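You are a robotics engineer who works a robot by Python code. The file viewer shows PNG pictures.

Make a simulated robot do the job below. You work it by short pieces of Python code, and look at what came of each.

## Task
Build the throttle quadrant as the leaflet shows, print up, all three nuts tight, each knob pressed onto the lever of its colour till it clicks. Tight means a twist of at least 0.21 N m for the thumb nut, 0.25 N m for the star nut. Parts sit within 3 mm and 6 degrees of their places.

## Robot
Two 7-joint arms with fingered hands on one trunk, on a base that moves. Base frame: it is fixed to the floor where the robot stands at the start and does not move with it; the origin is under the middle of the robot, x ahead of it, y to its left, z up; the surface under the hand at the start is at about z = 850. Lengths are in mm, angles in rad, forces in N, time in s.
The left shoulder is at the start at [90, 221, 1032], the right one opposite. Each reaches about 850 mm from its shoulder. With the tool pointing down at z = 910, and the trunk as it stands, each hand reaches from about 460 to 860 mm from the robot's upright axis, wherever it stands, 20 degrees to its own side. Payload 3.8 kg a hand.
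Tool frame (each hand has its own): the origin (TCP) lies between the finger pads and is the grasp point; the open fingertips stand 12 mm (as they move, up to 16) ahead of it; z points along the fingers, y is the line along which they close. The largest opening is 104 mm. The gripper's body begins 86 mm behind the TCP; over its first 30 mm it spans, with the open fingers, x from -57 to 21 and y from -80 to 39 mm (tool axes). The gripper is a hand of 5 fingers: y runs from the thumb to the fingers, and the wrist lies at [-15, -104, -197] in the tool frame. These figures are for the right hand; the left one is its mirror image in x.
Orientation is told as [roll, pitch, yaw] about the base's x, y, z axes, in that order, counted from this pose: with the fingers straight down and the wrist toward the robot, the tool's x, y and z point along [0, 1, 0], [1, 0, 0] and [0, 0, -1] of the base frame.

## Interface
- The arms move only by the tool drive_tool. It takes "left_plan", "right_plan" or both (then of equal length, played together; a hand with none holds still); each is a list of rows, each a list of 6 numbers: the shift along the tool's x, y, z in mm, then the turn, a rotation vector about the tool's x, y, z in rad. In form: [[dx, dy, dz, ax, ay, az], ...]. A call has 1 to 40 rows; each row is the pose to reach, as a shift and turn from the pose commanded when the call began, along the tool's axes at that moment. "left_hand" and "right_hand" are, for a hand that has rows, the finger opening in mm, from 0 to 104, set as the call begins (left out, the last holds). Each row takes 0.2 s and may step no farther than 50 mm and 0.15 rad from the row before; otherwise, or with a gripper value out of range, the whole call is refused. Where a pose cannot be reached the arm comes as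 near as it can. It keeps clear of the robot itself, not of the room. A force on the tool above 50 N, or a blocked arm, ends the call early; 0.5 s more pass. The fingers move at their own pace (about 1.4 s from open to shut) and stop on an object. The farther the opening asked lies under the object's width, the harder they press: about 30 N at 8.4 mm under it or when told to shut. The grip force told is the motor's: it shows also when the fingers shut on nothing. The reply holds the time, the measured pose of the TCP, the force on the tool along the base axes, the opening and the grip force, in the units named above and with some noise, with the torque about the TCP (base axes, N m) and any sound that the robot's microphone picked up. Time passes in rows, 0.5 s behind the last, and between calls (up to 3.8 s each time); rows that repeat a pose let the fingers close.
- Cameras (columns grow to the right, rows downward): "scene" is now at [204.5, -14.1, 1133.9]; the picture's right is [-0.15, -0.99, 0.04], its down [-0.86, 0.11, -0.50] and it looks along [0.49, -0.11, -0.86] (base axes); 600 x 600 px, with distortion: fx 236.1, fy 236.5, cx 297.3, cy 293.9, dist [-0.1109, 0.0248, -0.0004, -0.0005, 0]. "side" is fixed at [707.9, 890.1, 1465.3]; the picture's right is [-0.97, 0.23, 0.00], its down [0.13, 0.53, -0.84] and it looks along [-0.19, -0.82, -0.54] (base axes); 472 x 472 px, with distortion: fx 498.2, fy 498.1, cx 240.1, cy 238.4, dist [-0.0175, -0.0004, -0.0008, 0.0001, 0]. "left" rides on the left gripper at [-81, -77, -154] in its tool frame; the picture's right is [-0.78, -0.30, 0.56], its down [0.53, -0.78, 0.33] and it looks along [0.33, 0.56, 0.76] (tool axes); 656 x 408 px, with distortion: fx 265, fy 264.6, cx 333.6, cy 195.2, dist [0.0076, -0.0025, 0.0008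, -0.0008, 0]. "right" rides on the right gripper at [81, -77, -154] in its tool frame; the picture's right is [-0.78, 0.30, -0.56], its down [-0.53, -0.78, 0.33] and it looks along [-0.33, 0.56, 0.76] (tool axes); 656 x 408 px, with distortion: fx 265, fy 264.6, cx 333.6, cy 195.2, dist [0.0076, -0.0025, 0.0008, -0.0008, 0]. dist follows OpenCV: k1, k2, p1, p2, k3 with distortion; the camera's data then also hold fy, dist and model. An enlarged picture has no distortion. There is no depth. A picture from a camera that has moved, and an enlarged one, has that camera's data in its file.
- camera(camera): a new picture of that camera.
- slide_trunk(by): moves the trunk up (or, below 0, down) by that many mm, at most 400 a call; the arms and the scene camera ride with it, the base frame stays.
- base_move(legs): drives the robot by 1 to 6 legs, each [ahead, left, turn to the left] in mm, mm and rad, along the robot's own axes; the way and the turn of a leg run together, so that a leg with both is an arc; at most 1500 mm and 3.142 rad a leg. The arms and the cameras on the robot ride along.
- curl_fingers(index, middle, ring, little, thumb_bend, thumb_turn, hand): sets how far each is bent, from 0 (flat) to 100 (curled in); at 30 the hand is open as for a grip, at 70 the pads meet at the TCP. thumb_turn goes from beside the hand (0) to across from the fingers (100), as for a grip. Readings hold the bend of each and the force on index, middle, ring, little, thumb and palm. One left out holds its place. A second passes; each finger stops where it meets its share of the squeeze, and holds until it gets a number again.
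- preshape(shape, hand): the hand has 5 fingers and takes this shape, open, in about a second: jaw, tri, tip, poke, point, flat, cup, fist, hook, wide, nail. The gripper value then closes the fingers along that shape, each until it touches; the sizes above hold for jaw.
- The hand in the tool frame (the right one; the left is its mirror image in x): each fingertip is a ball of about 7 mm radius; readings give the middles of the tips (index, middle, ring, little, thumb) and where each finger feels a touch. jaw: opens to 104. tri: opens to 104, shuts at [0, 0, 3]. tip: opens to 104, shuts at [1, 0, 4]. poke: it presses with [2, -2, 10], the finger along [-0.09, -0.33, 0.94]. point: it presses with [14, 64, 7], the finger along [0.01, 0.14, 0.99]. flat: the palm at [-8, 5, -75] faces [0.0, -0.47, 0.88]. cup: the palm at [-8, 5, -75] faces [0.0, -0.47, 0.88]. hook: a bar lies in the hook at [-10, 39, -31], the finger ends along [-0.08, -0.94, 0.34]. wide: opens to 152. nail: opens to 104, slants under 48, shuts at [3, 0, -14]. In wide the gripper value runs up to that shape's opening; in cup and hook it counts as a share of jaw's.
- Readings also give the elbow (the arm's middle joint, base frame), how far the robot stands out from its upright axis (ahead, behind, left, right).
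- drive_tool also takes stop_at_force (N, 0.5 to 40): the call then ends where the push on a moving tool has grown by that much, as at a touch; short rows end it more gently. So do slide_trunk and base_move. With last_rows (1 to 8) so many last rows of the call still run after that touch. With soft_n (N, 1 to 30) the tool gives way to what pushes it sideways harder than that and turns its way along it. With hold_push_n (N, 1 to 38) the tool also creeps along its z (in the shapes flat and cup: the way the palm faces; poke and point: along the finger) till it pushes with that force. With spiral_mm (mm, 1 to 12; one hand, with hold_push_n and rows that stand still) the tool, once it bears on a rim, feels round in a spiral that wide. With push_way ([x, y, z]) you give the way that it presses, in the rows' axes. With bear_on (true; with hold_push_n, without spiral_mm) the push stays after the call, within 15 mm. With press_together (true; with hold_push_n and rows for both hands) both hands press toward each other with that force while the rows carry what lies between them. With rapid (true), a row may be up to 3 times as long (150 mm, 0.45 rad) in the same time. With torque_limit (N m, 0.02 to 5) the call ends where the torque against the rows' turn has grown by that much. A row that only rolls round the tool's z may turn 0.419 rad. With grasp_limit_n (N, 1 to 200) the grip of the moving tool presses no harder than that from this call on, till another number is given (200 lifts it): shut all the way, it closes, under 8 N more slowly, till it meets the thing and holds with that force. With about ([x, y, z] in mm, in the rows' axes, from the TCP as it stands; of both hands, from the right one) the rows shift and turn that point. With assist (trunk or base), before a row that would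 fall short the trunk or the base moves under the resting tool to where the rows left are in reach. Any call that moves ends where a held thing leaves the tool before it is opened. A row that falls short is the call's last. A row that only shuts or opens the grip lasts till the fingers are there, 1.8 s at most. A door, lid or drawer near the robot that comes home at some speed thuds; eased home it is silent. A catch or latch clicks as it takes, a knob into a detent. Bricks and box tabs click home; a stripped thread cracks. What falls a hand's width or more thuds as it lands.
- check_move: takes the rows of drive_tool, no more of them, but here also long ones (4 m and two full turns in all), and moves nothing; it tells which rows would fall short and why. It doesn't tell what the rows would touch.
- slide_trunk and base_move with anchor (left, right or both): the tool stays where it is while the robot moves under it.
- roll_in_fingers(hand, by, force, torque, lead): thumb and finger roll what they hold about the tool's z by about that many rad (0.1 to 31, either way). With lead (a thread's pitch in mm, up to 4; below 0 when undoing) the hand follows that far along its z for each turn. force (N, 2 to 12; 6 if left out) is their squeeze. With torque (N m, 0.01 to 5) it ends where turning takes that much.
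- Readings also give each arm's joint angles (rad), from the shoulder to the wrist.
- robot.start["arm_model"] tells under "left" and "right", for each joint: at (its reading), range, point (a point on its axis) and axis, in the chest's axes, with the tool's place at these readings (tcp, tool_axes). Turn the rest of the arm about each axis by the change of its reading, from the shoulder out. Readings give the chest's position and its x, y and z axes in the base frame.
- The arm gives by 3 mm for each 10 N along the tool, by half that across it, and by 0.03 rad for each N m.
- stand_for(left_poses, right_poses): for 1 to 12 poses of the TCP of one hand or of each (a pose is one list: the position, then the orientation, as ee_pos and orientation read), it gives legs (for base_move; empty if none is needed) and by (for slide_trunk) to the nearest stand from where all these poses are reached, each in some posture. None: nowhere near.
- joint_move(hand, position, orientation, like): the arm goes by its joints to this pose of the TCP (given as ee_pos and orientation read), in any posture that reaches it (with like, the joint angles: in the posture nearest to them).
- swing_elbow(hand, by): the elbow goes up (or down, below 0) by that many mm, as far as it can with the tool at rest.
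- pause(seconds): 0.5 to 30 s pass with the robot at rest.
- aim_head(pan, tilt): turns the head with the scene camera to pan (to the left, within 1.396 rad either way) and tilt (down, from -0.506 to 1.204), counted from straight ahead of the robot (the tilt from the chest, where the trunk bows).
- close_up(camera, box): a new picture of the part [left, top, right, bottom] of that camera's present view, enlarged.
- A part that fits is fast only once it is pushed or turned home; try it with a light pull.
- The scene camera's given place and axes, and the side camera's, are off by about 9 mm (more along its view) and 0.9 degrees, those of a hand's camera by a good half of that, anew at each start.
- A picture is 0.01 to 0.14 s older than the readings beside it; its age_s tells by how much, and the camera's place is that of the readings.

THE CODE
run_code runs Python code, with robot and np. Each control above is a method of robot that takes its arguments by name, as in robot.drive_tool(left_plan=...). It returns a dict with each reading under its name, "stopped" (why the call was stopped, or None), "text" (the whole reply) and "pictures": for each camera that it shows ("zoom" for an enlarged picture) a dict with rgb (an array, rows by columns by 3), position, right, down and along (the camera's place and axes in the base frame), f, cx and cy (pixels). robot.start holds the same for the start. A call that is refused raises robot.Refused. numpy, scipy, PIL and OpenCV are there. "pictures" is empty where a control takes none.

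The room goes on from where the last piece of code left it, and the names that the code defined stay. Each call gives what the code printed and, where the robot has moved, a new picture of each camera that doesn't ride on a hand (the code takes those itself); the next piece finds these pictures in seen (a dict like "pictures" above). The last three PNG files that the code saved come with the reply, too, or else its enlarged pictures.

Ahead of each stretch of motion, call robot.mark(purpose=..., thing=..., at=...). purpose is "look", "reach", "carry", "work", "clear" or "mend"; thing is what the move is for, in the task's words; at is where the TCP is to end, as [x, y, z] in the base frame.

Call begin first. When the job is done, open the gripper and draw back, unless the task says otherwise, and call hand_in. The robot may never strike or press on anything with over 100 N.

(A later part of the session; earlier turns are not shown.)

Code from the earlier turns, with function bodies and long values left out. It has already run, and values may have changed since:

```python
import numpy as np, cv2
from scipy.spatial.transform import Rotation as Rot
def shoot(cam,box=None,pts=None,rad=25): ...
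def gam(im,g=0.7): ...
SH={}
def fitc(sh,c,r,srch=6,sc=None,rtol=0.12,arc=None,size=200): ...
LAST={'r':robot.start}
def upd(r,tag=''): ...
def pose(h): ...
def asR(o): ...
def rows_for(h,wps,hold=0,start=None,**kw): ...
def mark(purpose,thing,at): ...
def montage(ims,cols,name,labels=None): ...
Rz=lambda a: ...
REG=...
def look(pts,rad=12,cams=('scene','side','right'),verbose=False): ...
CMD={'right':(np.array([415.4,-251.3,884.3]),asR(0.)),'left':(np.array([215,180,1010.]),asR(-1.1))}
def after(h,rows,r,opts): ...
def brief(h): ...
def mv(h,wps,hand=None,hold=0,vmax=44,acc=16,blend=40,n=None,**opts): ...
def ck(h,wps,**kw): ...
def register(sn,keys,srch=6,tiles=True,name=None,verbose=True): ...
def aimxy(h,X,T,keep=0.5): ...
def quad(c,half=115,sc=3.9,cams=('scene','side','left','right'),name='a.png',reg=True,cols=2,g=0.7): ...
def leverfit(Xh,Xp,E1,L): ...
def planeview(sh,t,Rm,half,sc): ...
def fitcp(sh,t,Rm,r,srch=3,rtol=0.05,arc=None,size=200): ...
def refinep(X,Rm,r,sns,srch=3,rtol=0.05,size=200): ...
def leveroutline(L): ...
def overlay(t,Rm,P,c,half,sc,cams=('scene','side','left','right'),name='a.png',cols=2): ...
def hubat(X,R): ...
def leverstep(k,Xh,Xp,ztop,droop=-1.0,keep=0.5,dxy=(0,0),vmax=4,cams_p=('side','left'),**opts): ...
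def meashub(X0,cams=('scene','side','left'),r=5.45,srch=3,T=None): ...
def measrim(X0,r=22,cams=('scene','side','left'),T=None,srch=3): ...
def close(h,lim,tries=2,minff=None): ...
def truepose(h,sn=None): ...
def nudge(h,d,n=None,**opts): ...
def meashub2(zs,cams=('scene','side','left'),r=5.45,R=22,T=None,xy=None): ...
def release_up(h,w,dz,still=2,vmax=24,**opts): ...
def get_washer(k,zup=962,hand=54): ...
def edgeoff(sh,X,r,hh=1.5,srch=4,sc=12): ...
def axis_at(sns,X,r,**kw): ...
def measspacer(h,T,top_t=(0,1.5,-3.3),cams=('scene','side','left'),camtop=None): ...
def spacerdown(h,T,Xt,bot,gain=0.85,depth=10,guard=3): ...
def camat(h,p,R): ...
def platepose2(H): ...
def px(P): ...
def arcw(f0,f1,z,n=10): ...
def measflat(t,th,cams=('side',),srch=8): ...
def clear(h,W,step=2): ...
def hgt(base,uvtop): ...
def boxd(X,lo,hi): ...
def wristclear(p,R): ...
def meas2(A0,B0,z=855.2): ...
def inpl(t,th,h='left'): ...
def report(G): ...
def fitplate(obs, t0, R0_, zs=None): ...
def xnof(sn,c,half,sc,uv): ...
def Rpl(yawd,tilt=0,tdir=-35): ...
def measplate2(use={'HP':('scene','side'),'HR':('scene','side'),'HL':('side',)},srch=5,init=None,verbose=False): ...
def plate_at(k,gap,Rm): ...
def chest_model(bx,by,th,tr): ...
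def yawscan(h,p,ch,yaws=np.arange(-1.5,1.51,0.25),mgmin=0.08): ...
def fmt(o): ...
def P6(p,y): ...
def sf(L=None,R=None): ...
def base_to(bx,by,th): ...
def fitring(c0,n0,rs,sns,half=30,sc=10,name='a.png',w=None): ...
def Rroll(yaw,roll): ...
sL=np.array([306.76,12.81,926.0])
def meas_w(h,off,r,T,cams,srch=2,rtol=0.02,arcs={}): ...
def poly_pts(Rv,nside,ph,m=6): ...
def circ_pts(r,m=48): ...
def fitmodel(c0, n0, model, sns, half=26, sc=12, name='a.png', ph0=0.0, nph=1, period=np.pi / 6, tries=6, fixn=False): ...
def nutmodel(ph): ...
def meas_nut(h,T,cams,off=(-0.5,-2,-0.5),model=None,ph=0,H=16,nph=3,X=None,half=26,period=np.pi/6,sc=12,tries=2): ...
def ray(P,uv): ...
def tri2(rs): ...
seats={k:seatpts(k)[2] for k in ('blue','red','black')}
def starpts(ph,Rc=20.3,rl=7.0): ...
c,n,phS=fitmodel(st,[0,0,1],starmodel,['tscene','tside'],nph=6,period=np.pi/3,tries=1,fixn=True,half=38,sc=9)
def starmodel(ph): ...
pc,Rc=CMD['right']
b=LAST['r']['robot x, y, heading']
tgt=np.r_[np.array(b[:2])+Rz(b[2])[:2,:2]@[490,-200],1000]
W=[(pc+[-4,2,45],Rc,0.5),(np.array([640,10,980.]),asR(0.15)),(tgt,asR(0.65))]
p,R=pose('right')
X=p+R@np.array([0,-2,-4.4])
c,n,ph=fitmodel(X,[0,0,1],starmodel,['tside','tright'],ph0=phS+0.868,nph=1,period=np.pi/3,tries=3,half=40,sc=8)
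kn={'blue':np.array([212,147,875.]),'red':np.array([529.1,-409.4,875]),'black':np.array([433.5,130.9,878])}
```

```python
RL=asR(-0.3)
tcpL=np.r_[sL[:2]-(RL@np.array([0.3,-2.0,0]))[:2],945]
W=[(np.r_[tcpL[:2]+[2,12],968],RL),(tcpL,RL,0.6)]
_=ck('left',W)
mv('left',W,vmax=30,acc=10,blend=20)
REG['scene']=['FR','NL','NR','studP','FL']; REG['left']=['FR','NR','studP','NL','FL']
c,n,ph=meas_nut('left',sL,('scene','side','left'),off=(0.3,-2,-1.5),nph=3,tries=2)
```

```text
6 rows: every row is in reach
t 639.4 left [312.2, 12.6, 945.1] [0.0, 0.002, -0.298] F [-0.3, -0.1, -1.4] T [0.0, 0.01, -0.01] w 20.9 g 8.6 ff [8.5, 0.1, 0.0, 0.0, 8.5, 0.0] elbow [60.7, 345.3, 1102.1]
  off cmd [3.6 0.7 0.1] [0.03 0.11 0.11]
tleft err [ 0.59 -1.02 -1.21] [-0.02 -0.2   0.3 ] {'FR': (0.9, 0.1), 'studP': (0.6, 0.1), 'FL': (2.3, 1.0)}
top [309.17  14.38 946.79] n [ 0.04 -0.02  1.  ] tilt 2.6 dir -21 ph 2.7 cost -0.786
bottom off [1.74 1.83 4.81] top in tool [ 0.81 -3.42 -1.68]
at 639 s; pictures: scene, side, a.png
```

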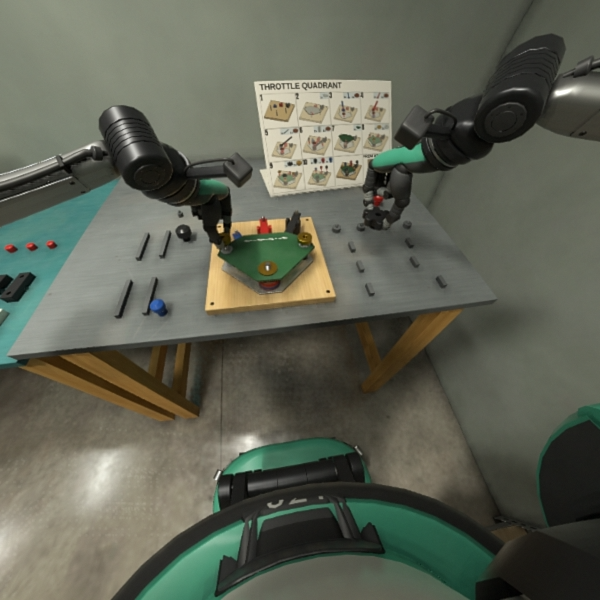

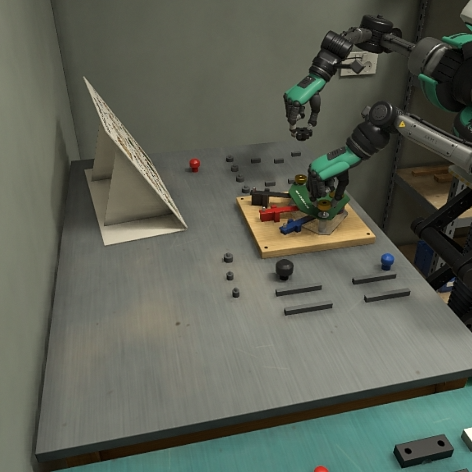

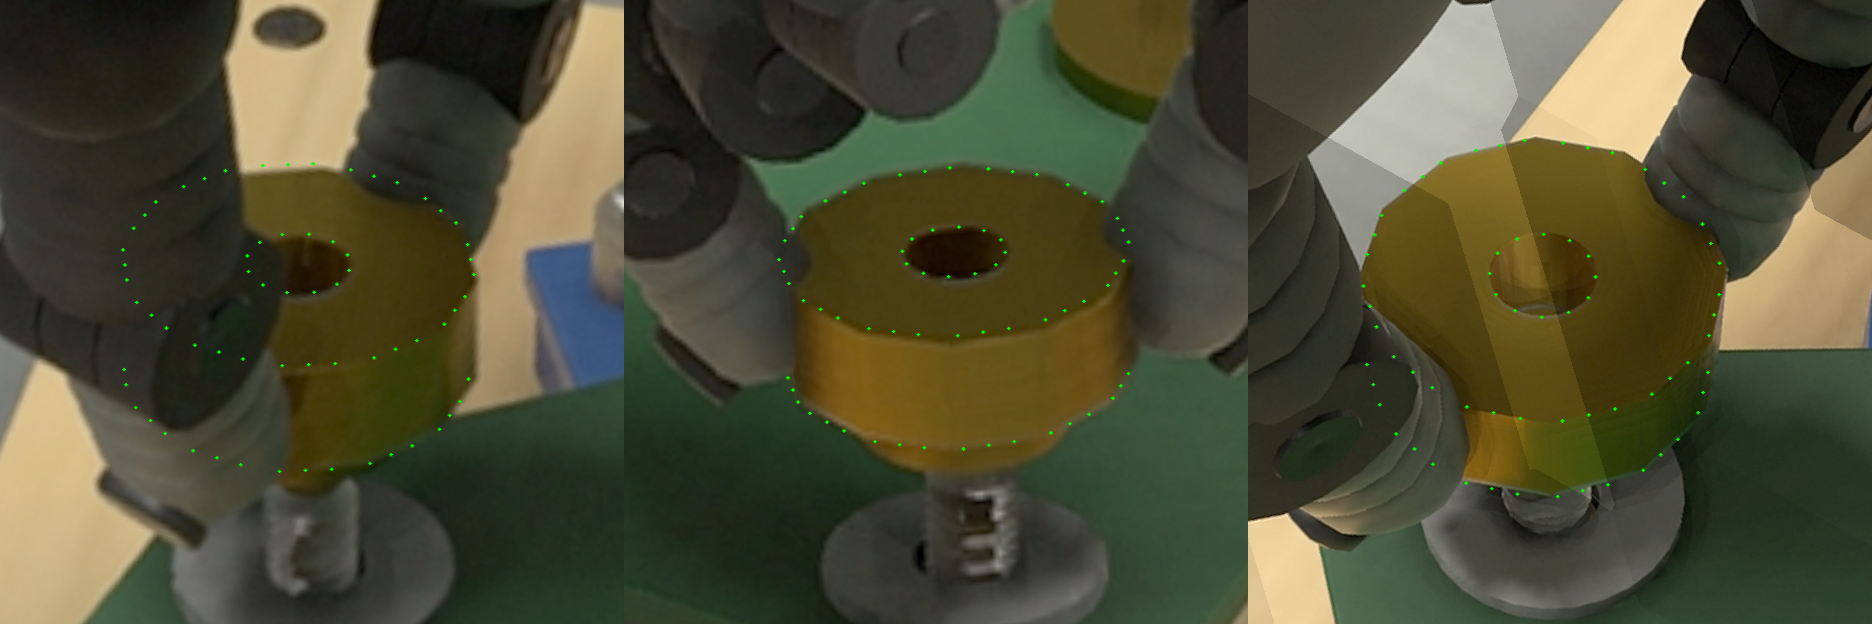

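```python
pc,Rc=CMD['left']
B=np.array([sL[0]+2.0,sL[1]+1.5,0]); xy=aimxy('left',B,np.r_[sL[:2],0],keep=0.75)
mv('left',[(np.r_[xy,pc[2]-2.8],Rc)],vmax=2.5,acc=3)
c,n,ph=meas_nut('left',sL,('scene','side','left'),off=(0.8,-3.2,-1.7),ph=ph,nph=1,tries=4); print('top off',c-sL)
```

```text
t 640.3 left [307.7, 11.9, 942.3] [-0.001, 0.001, -0.299] F [0.2, -0.1, -0.4] T [0.02, 0.02, -0.01] w 20.9 g 9.2 ff [8.5, 0.1, 0.1, 0.1, 8.4, 0.0] elbow [58.9, 347.6, 1100.4]
  off cmd [0.2 1.3 0.1] [-0.04  0.07  0.06]
tleft err [ 0.55  0.28 -3.13] [-0.18 -0.22 -0.46] {'FR': (1.5, 0.1), 'studP': (2.1, 0.2), 'FL': (6.1, 4.2)}
top [306.09  13.91 943.55] n [0.03 0.01 1.  ] tilt 1.6 dir 24 ph 5.3 cost -0.726
bottom off [-1.08  0.91  1.56] top in tool [ 1.44 -2.13 -1.25]
top off [-0.67  1.1  17.55]
at 640 s; pictures: scene, side, a.png
```

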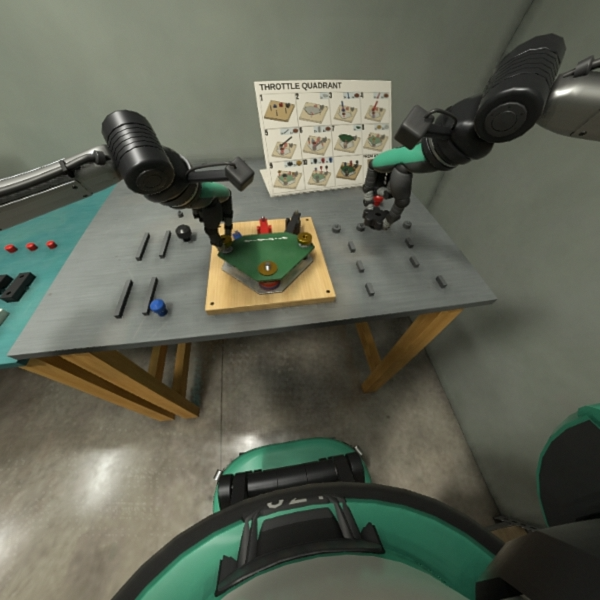

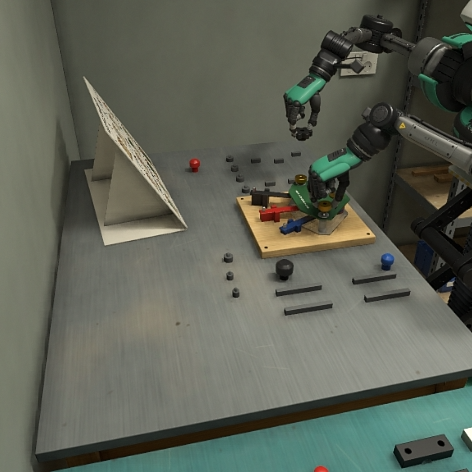

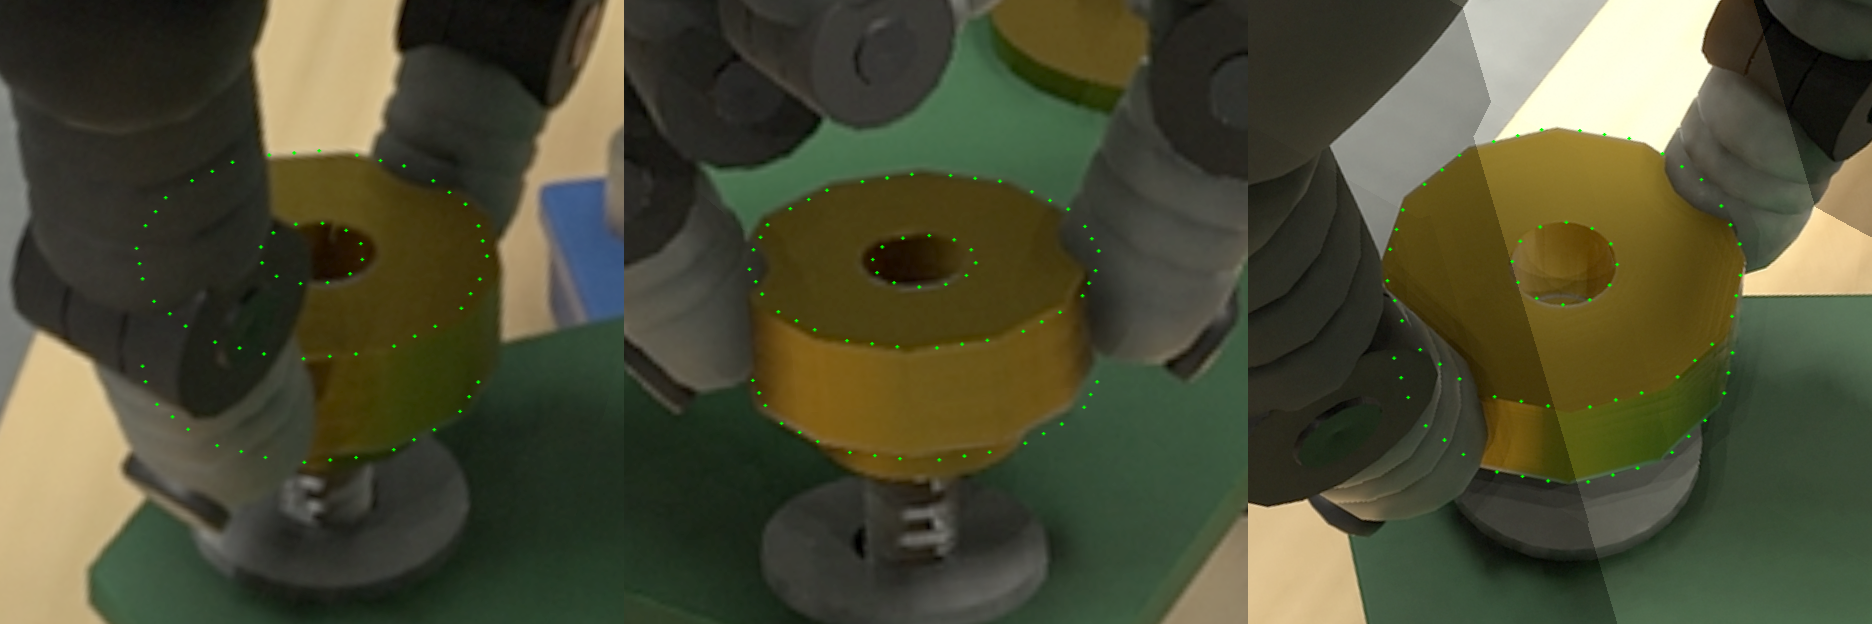

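```python
c,n,ph=fitmodel(c+[0.8,-1,0],[0,0,1],nutmodel,['tscene','tside'],ph0=ph,nph=1,tries=5); print('top off',c-sL,'bottom off',c-16*n-sL)
```

```text
top [306.71  13.04 943.4 ] n [0.05 0.01 1.  ] tilt 3.0 dir 7 ph 5.4 cost -0.513
top off [-0.05  0.23 17.4 ] bottom off [-0.89  0.13  1.42]
at 640 s; pictures: a.png
```

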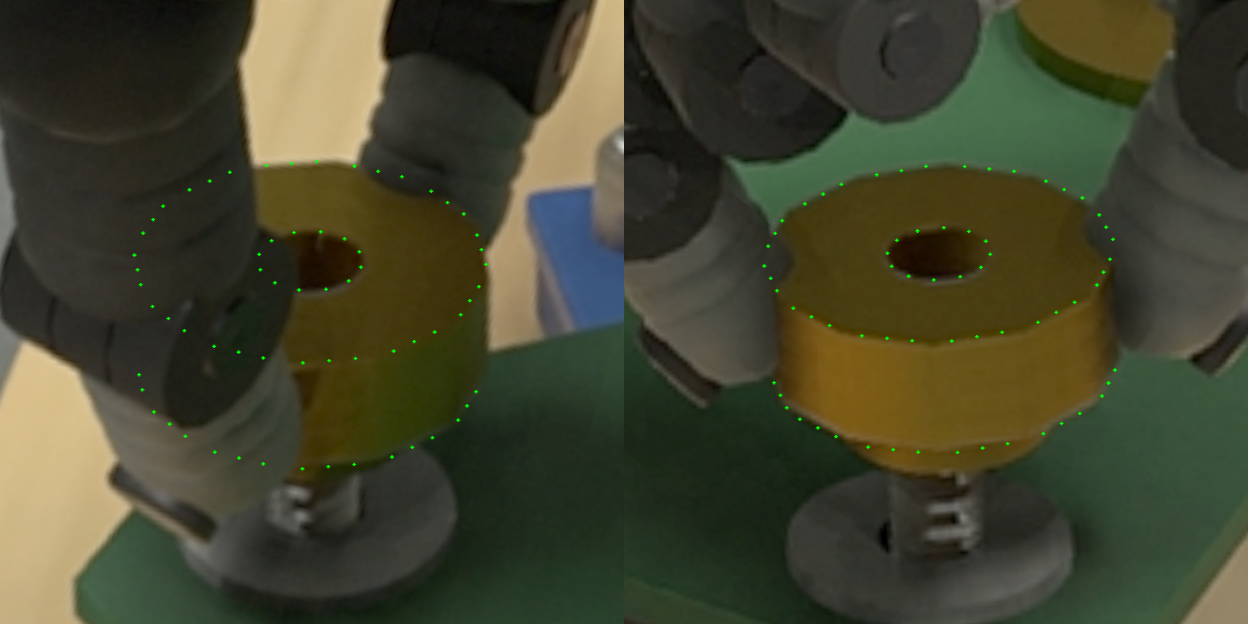

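```python
pc,Rc=CMD['left']
d=np.array([0.5,0.1,0])
r=mv('left',[(pc+d+[0,0,-1.0],Rc,0.6),(pc+d+[0,0,-6.6],Rc)],vmax=2.0,acc=2,blend=0.5,stop_at_force=3)
c,n,ph=meas_nut('left',sL,('scene','side'),off=(0.8,-2,-1.3),ph=ph,nph=1,tries=4); print('top off',c-sL)
```

```text
t 641.5 left [309.6, 10.8, 935.6] [-0.001, -0.001, -0.299] F [0.0, 0.2, 0.5] T [-0.01, -0.05, 0.05] w 19.7 g 9.3 ff [8.7, 0.0, 0.1, 0.1, 9.1, 0.0] elbow [60.7, 345.3, 1099.3]
  off cmd [1.6 0.1 0. ] [-0.07 -0.04  0.06]
top [306.85  12.72 937.15] n [ 0.01 -0.02  1.  ] tilt 1.2 dir -61 ph 4.6 cost -0.519
bottom off [-0.07  0.2  -4.84] top in tool [ 1.02 -3.19 -1.56]
top off [ 0.09 -0.09 11.15]
at 642 s; pictures: scene, side, a.png
```

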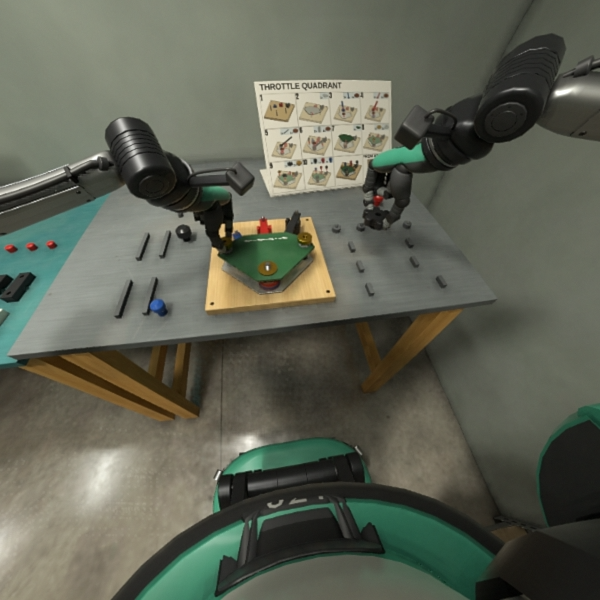

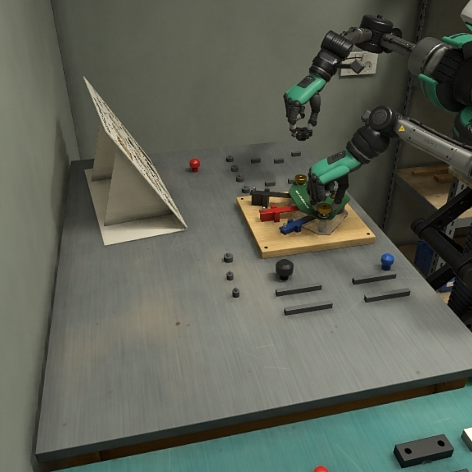

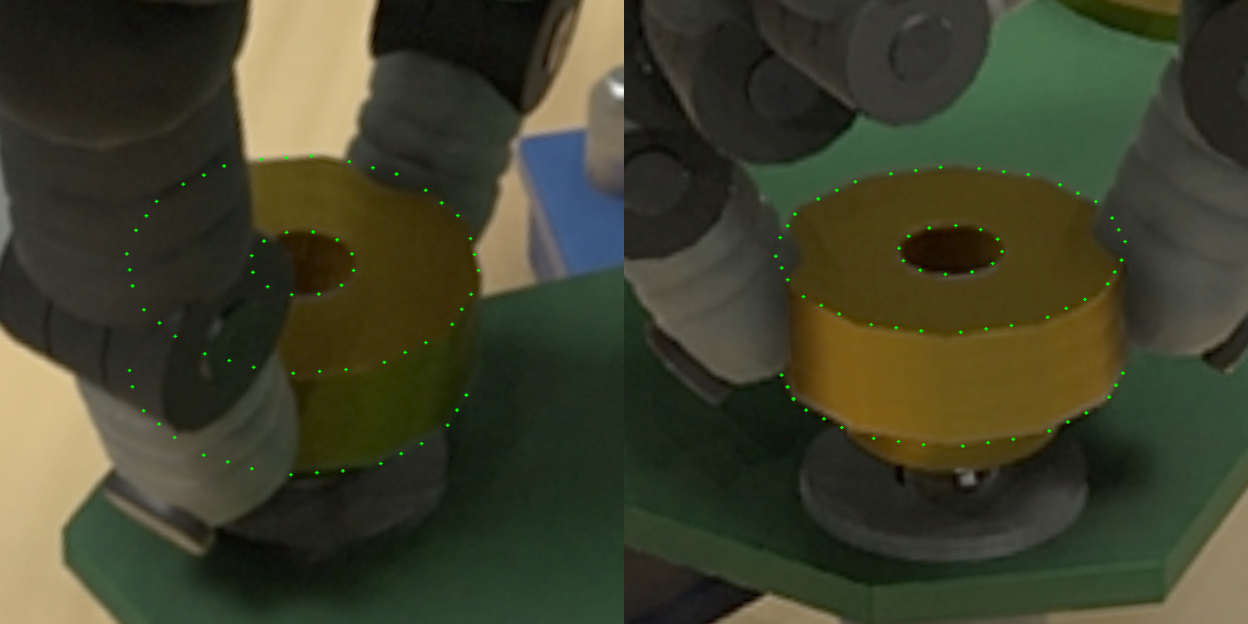

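```python
mark('work','thumb nut',[308,13,931])
rows=[[0.]*6]*2+[[0,0,0,0,0,0.2*i] for i in range(1,5)]
r=upd(robot.drive_tool(left_plan=rows,hold_push_n=3,torque_limit=0.2,about=[0.8,-2.3,0])); brief('left'); CMD['left']=pose('left')
r=upd(robot.roll_in_fingers(hand='left',by=12.6,force=7,torque=0.06,lead=1.25)); brief('left'); CMD['left']=pose('left')
print(r['left_fingertips'])
c,n,ph=meas_nut('left',sL,('scene','side'),X=np.r_[sL[:2],934.5],nph=3,tries=2)
```

```text
t 643.2 left [308.0, 10.8, 934.5] [0.0, -0.001, -1.099] F [1.1, 0.7, 0.9] T [0.02, -0.01, 0.06] w 19.5 g 8.6 ff [9.8, 0.0, 0.0, 0.0, 9.2, 0.0] elbow [54.0, 349.6, 1087.8]
t 683.1 left [308.1, 10.7, 932.6] [-0.001, 0.001, -1.097] F [0.3, -0.6, -0.1] T [0.01, 0.03, -0.01] w 29.4 g 0.0 ff [0.1, 0.0, 0.1, 0.0, 0.0, 0.0] elbow [53.1, 350.4, 1087.2]
  > fingers rolled: 12.566
  > strokes: 20
[[-0.5, 21.7, 4.3], [7.2, -3.2, -51.0], [25.1, -4.7, -58.9], [37.0, -7.0, -65.0], [-1.8, -25.2, 2.4]]
top [306.8   12.61 933.66] n [ 0.01 -0.02  1.  ] tilt 1.4 dir -54 ph -3.1 cost -0.730
bottom off [-0.2   0.13 -8.34] top in tool [-0.29 -2.3  -1.05]
at 683 s; pictures: scene, side, a.png
```

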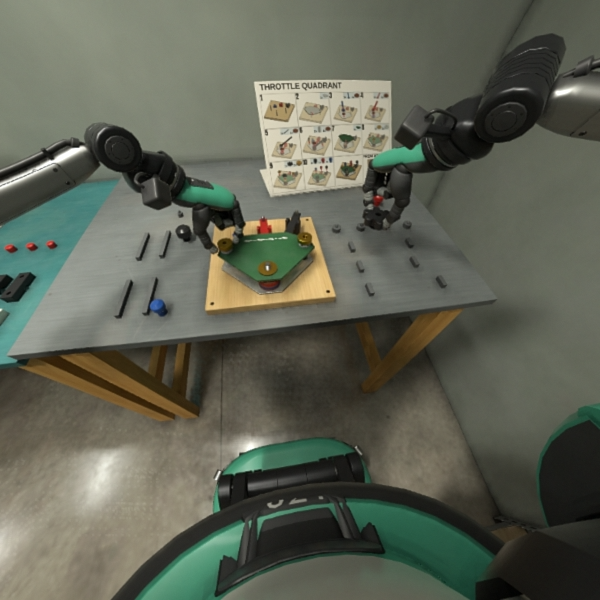

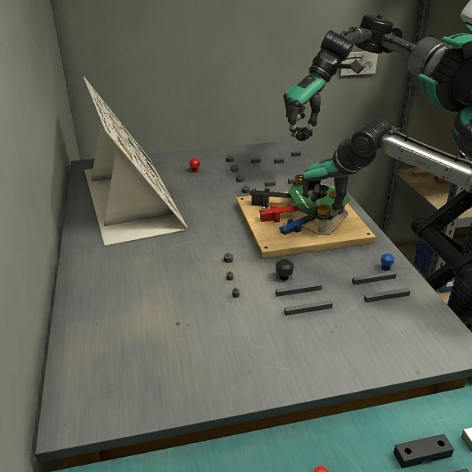

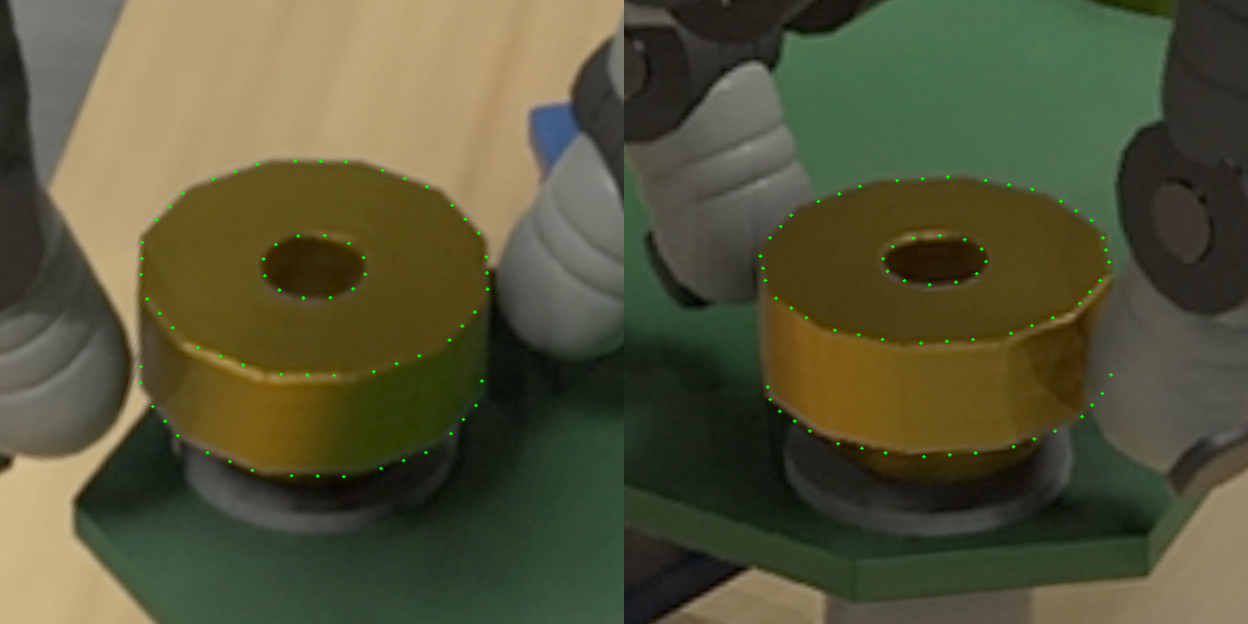

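```python
r=upd(robot.roll_in_fingers(hand='left',by=7.0,force=7,torque=0.06,lead=1.25)); brief('left'); CMD['left']=pose('left')
print(r['left_fingertips'])
c,n,ph=meas_nut('left',sL,('scene','side'),X=np.r_[sL[:2],932.2],nph=3,tries=2)
```

```text
t 705.7 left [308.6, 10.8, 931.5] [-0.001, 0.001, -1.097] F [-0.33, 0.18, 0.1] T [0.0, -0.01, -0.02] w 27.8 g 0.1 ff [0.1, 0.1, 0.0, 0.0, 0.1, 0.0] elbow [53.1, 350.4, 1087.2]
  STOPPED: the twist at the wrist rose to the torque asked for
  > fingers rolled: 6.702
  > strokes: 10
  > stopped: the twist at the wrist rose to the torque asked for
[[-6.1, 21.1, 4.1], [7.2, -3.2, -51.0], [24.0, -6.6, -58.7], [35.2, -6.9, -65.0], [6.5, -24.3, 3.1]]
top [306.86  12.71 932.16] n [ 0.01 -0.02  1.  ] tilt 1.5 dir -56 ph 7.9 cost -0.687
bottom off [-0.13  0.25 -9.83] top in tool [-0.68 -2.49 -0.66]
at 706 s; pictures: scene, side, a.png
```

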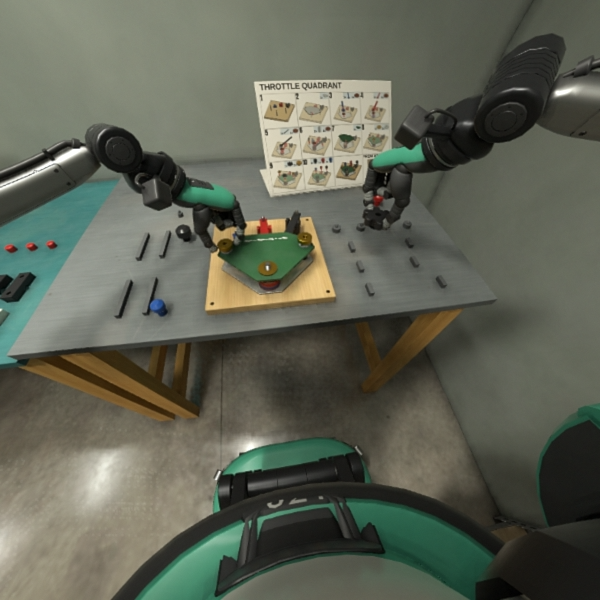

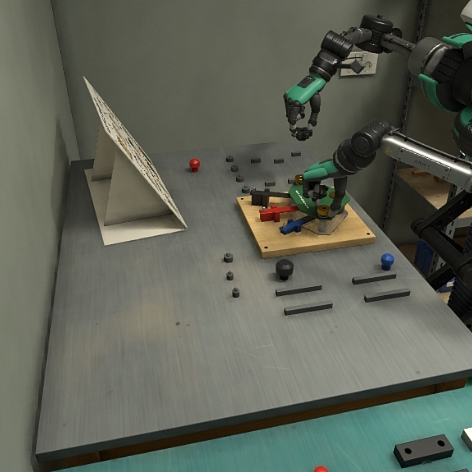

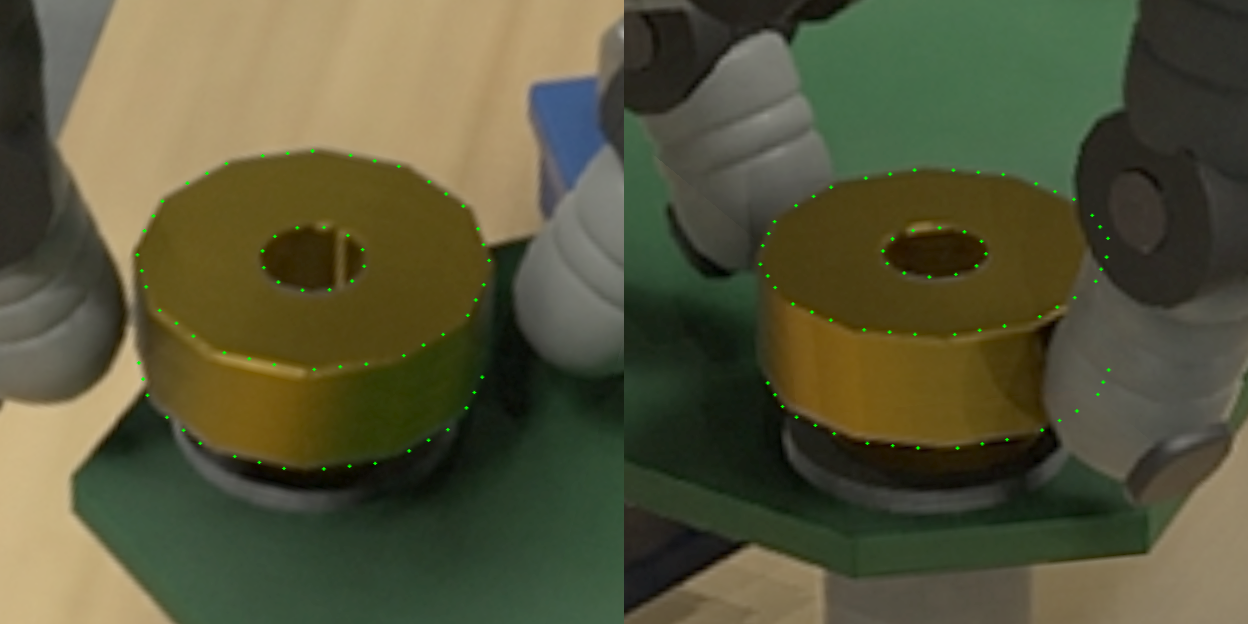

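```python
RL=asR(0.40)
tcp=np.r_[sL[:2]-(RL@np.array([-0.2,-1.5,0]))[:2],930.7]
pc,Rc=CMD['left']
dp=Rc.T@(tcp-pc); dr=Rot.from_matrix(Rc.T@RL).as_rotvec()
ss=[0.08,0.3,0.55,0.8,0.95,1.0]
rows=[list(np.r_[dp*s,dr*s]) for s in ss]
try:
    print(robot.check_move(left_plan=rows)['text'].split('\n')[0])
    r=upd(robot.drive_tool(left_plan=rows,left_hand=42))
except robot.Refused as e:
    print('refused',e)
    ss=np.linspace(0,1,12)[1:]; rows=[list(np.r_[dp*s,dr*s]) for s in ss]; r=upd(robot.drive_tool(left_plan=rows,left_hand=42))
brief('left'); after('left',rows,r,{})
p,R=pose('left'); print('nut in tool',R.T@(np.r_[sL[:2],932.1]-p), r['left_fingertips'])
```

```text
every row is in reach
t 707.4 left [308.0, 14.2, 930.7] [-0.004, 0.003, 0.401] F [0.4, -0.3, -1.1] T [0.01, -0.02, 0.03] w 40.4 g 0.1 ff [0.0, 0.0, 0.0, 0.0, 0.0, 0.1] elbow [93.5, 294.9, 1096.0]
  off cmd [-0.1  0.6  0. ] [-0.28  0.07  0.06]
nut in tool [-0.8  -1.69 -1.39] [[0.0, 28.2, 3.8], [8.3, -3.6, -46.9], [25.2, -7.4, -56.8], [37.8, -7.7, -62.5], [-0.3, -28.7, 2.9]]
at 707 s; pictures: scene, side
```

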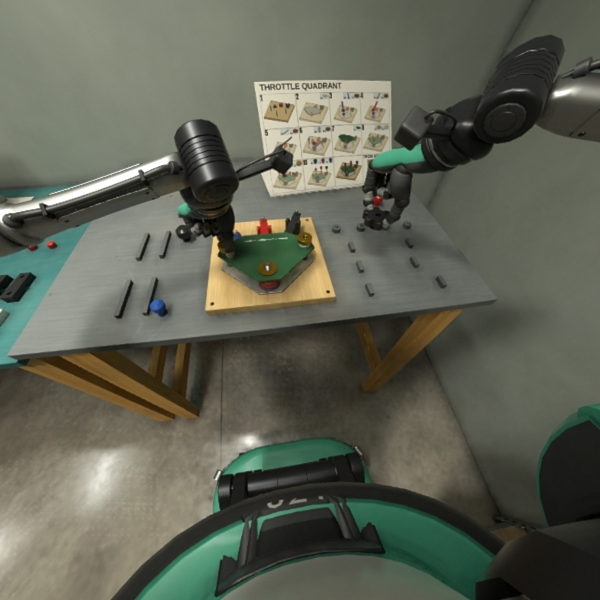

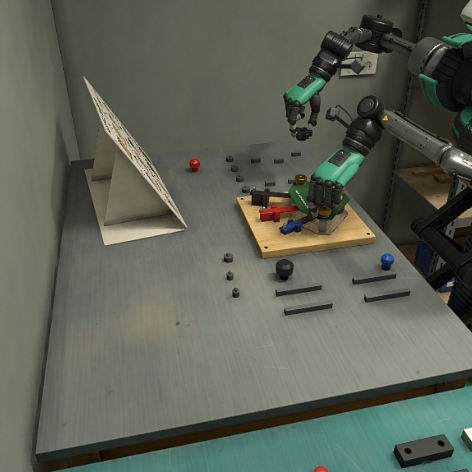

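```python
r=close('left',25)
T0=r['left_wrist_torque'][2]
rows=[[0,0,0,0,0,0.06*i] for i in range(1,31)]
r=upd(robot.drive_tool(left_plan=rows,torque_limit=0.30-min(max(T0,-0.05),0.05),about=[-0.4,-1.3,0])); brief('left'); CMD['left']=pose('left')
print(r['left_fingertips'],r.get('left_touch'))
c,n,ph1=meas_nut('left',sL,('scene','side'),X=np.r_[sL[:2],932.0],nph=3,tries=2)
```

```text
t 708.9 left [306.5, 16.9, 928.7] [0.002, 0.002, 0.401] F [0.11, 1.05, -0.01] T [0.03, -0.03, 0.03] w 20.3 g 25.0 ff [22.6, 0.1, 0.0, 0.0, 21.9, 0.1] elbow [92.2, 295.9, 1095.1]
  off cmd [-1.6  3.3 -2. ] [0.06 0.15 0.06]
   tips [[-0.4, 16.9, 3.7], [7.0, -3.7, -53.4], [25.0, -7.1, -61.5], [36.5, -8.4, -65.8], [1.4, -18.0, 2.2]] touch [[-0.6, 14.0, 4.2], None, None, None, [-0.7, -14.2, 2.5]]
t 715.3 left [313.0, 19.6, 929.0] [0.011, -0.01, -0.578] F [2.4, 4.6, 0.0] T [0.04, -0.06, 0.24] w 20.4 g 25.1 ff [23.0, 0.0, 0.1, 0.1, 21.0, 0.1] elbow [45.7, 360.1, 1088.2]
  STOPPED: stopped in row 18 (left hand): the torque grew by the amount asked; the commanded pose is now the measured one
  > stopped in row 18 (left hand): the torque grew by the amount asked; the commanded pose is now the measured one
[[0.2, 15.8, 2.8], [8.0, -3.3, -59.2], [24.1, -5.1, -66.1], [37.2, -6.2, -70.4], [-0.5, -18.0, 1.1]] [[-2.4, 14.1, 3.1], None, None, None, [-0.9, -13.3, 3.1]]
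top [306.91  12.8  932.06] n [ 0.02 -0.02  1.  ] tilt 1.5 dir -49 ph 25.3 cost -0.619
bottom off [-0.12  0.3  -9.94] top in tool [-8.99 -1.35 -3.17]
at 715 s; pictures: scene, side, a.png
```

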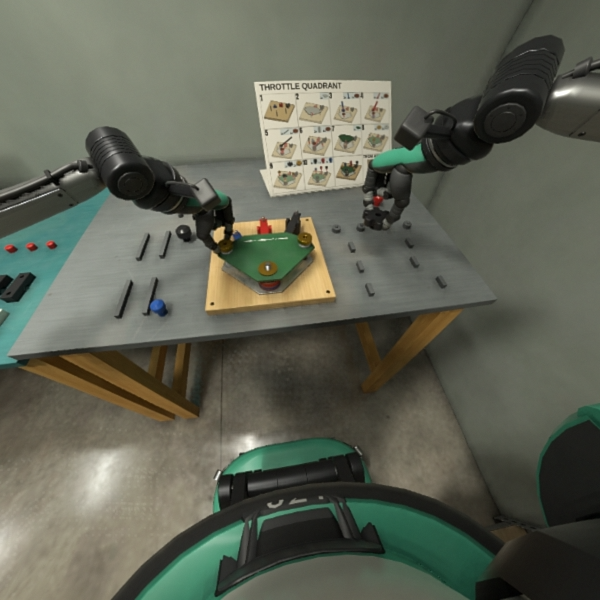

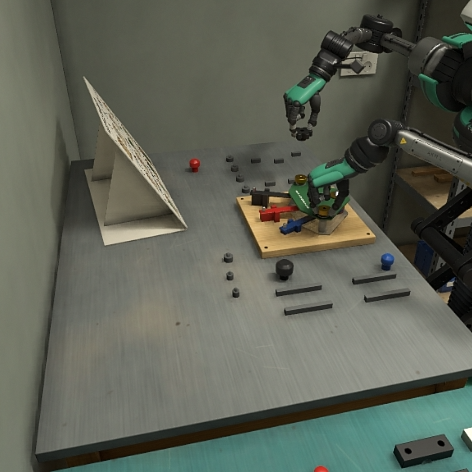

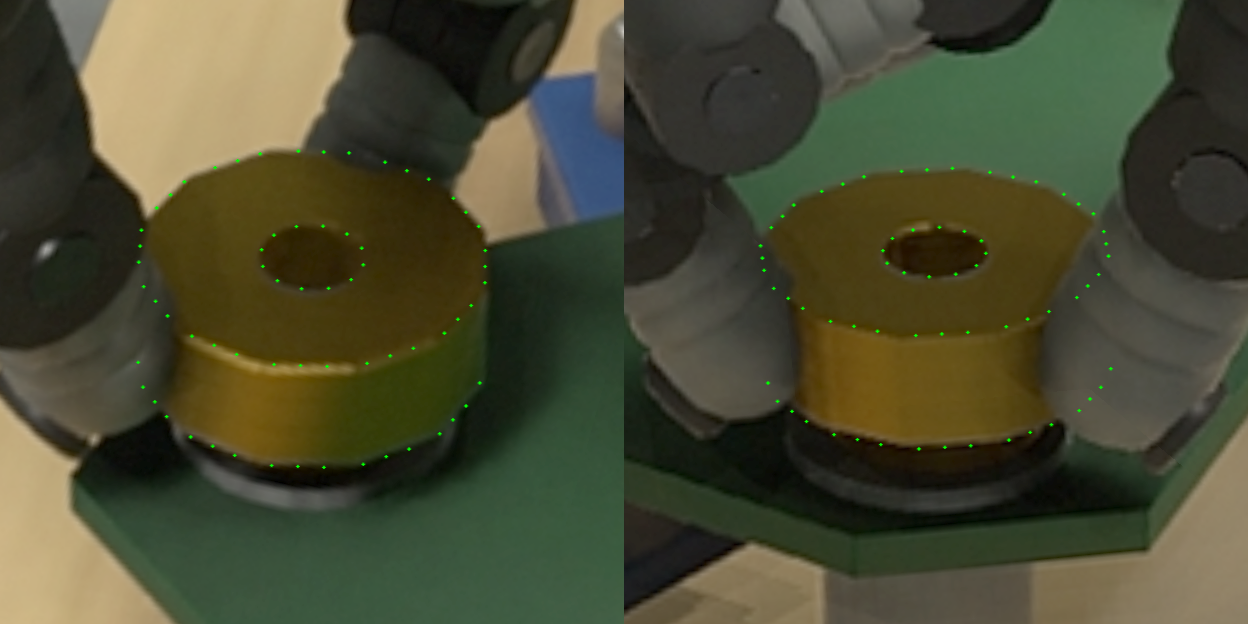

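```python
RL=asR(-0.344)
tcp=np.r_[sL[:2]-(RL@np.array([0.6,-1.5,0]))[:2],930.7]
pc,Rc=CMD['left']
rows=[[0.]*6]+rows_for('left',[(tcp,RL)],start=CMD['left'],vmax=6,acc=5)
r=upd(robot.drive_tool(left_plan=rows,left_hand=40)); brief('left'); after('left',rows,r,{})
p,R=pose('left'); print('nut in tool',R.T@(np.r_[sL[:2],932.1]-p), r['left_fingertips'])
look([np.r_[sL[:2],932.]],32,('left',))
SH['tleft'].err=np.zeros(6)
Y,rr,xn,v=fitc(SH['tleft'],np.r_[sL[:2],932.],4.3,srch=3,rtol=0.1,size=300); print('by hand cam',R.T@(Y-p),rr)
c,n,ph1=meas_nut('left',sL,('scene','side'),X=np.r_[sL[:2],932.0],ph=ph1,nph=1,tries=3)
```

```text
t 720.1 left [304.7, 9.9, 932.5] [0.0, 0.004, -0.358] F [0.1, -0.1, -0.1] T [0.06, 0.04, -0.01] w 41.2 g 0.1 ff [0.0, 0.1, 0.0, 0.1, 0.0, 0.0] elbow [60.2, 346.9, 1088.4]
  off cmd [-3.3 -1.8  1.8] [ 0.08  0.22 -0.8 ]
nut in tool [3.45 0.91 0.4 ] [[-0.3, 26.7, 3.5], [9.0, -3.5, -47.1], [25.7, -6.9, -54.7], [35.4, -8.7, -61.7], [0.2, -28.1, 2.9]]
by hand cam [3.66 1.81 0.49] 4.345
top [306.84  12.79 932.13] n [ 0.01 -0.02  1.  ] tilt 1.0 dir -74 ph 26.7 cost -0.622
bottom off [ 0.01  0.25 -9.87] top in tool [3.45 1.   0.37]
at 720 s; pictures: scene, side, a.png
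```

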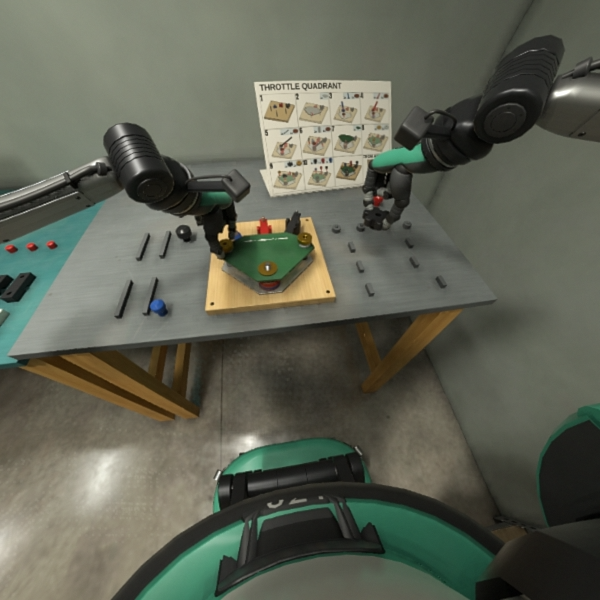

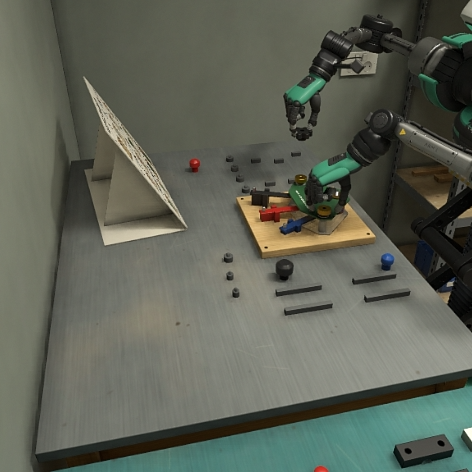

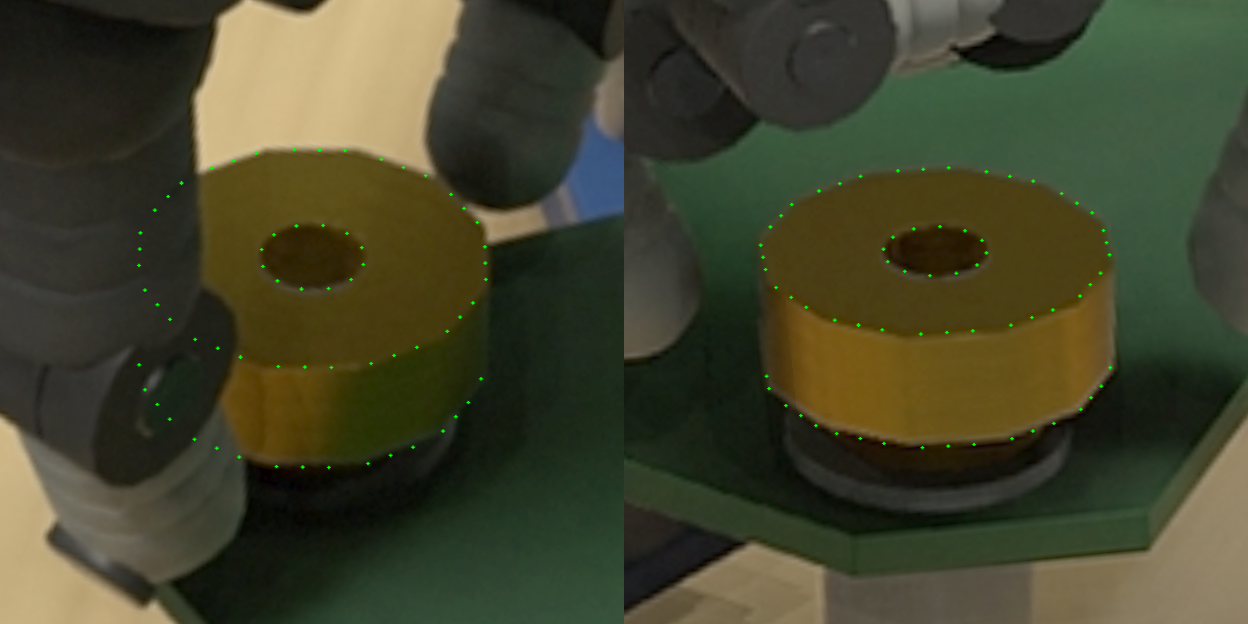

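```python
nudge('left',(2.7,2.3,-1.8))
p,R=pose('left'); d=R.T@(np.r_[sL[:2],932.1]-p); print('nut in tool',d)
if abs(d[0])<1.6:
    r=close('left',25)
    T0=r['left_wrist_torque'][2]; p,R=pose('left'); print('nut in tool',R.T@(np.r_[sL[:2],932.1]-p))
    rows=[[0,0,0,0,0,0.04*i] for i in range(1,17)]
    r=upd(robot.drive_tool(left_plan=rows,torque_limit=0.34-min(max(T0,-0.03),0.03))); brief('left'); CMD['left']=pose('left')
    print(r['left_fingertips'],r.get('left_touch'))
    c,n,ph2=meas_nut('left',sL,('scene','side'),X=np.r_[sL[:2],932.0],nph=3,tries=2)
```

```text
t 721.0 left [307.5, 13.2, 930.2] [0.0, 0.004, -0.358] F [-0.1, 0.0, -0.6] T [0.01, -0.01, 0.02] w 41.2 g 0.0 ff [0.0, 0.0, 0.1, 0.1, 0.1, 0.0] elbow [54.6, 348.6, 1090.7]
  off cmd [-3.2 -0.8  1.3] [ 0.08  0.22 -0.8 ]
nut in tool [-0.62 -0.56 -1.9 ]
t 722.5 left [305.8, 9.6, 928.6] [-0.001, 0.002, -0.361] F [-1.3, -0.22, 0.12] T [0.0, 0.02, -0.09] w 22.5 g 25.1 ff [22.1, 0.1, 0.0, 0.0, 23.9, 0.0] elbow [58.3, 346.4, 1088.8]
  (cmd reset; off [-4.9 -4.4 -0.3] )
   tips [[-3.7, 15.7, 3.7], [8.6, -3.5, -52.6], [25.8, -8.0, -60.5], [36.7, -7.7, -65.4], [4.1, -19.2, 2.4]] touch [[-3.2, 13.6, 3.8], None, None, None, [2.0, -14.0, 3.1]]
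nut in tool [ 3.34 -0.24 -3.5 ]
t 726.6 left [306.0, 2.0, 929.2] [-0.011, -0.001, -1.005] F [-3.7, -18.2, -0.4] T [-0.06, -0.02, -0.01] w 9.2 g 24.7 ff [25.8, 0.0, 0.0, 0.0, 0.0, 0.0] elbow [51.8, 353.0, 1082.9]
[[-2.0, 7.3, 2.5], [9.1, -3.5, -58.0], [25.9, -5.1, -65.0], [36.4, -4.7, -68.9], [-10.3, 6.8, -3.6]] [[-2.1, 4.8, 3.0], None, None, None, None]
top [306.95  12.85 932.12] n [ 0.01 -0.02  1.  ] tilt 1.1 dir -73 ph -1.2 cost -0.625
bottom off [ 0.1   0.32 -9.87] top in tool [ 6.59 -8.65 -3.  ]
at 727 s; pictures: scene, side, a.png
```

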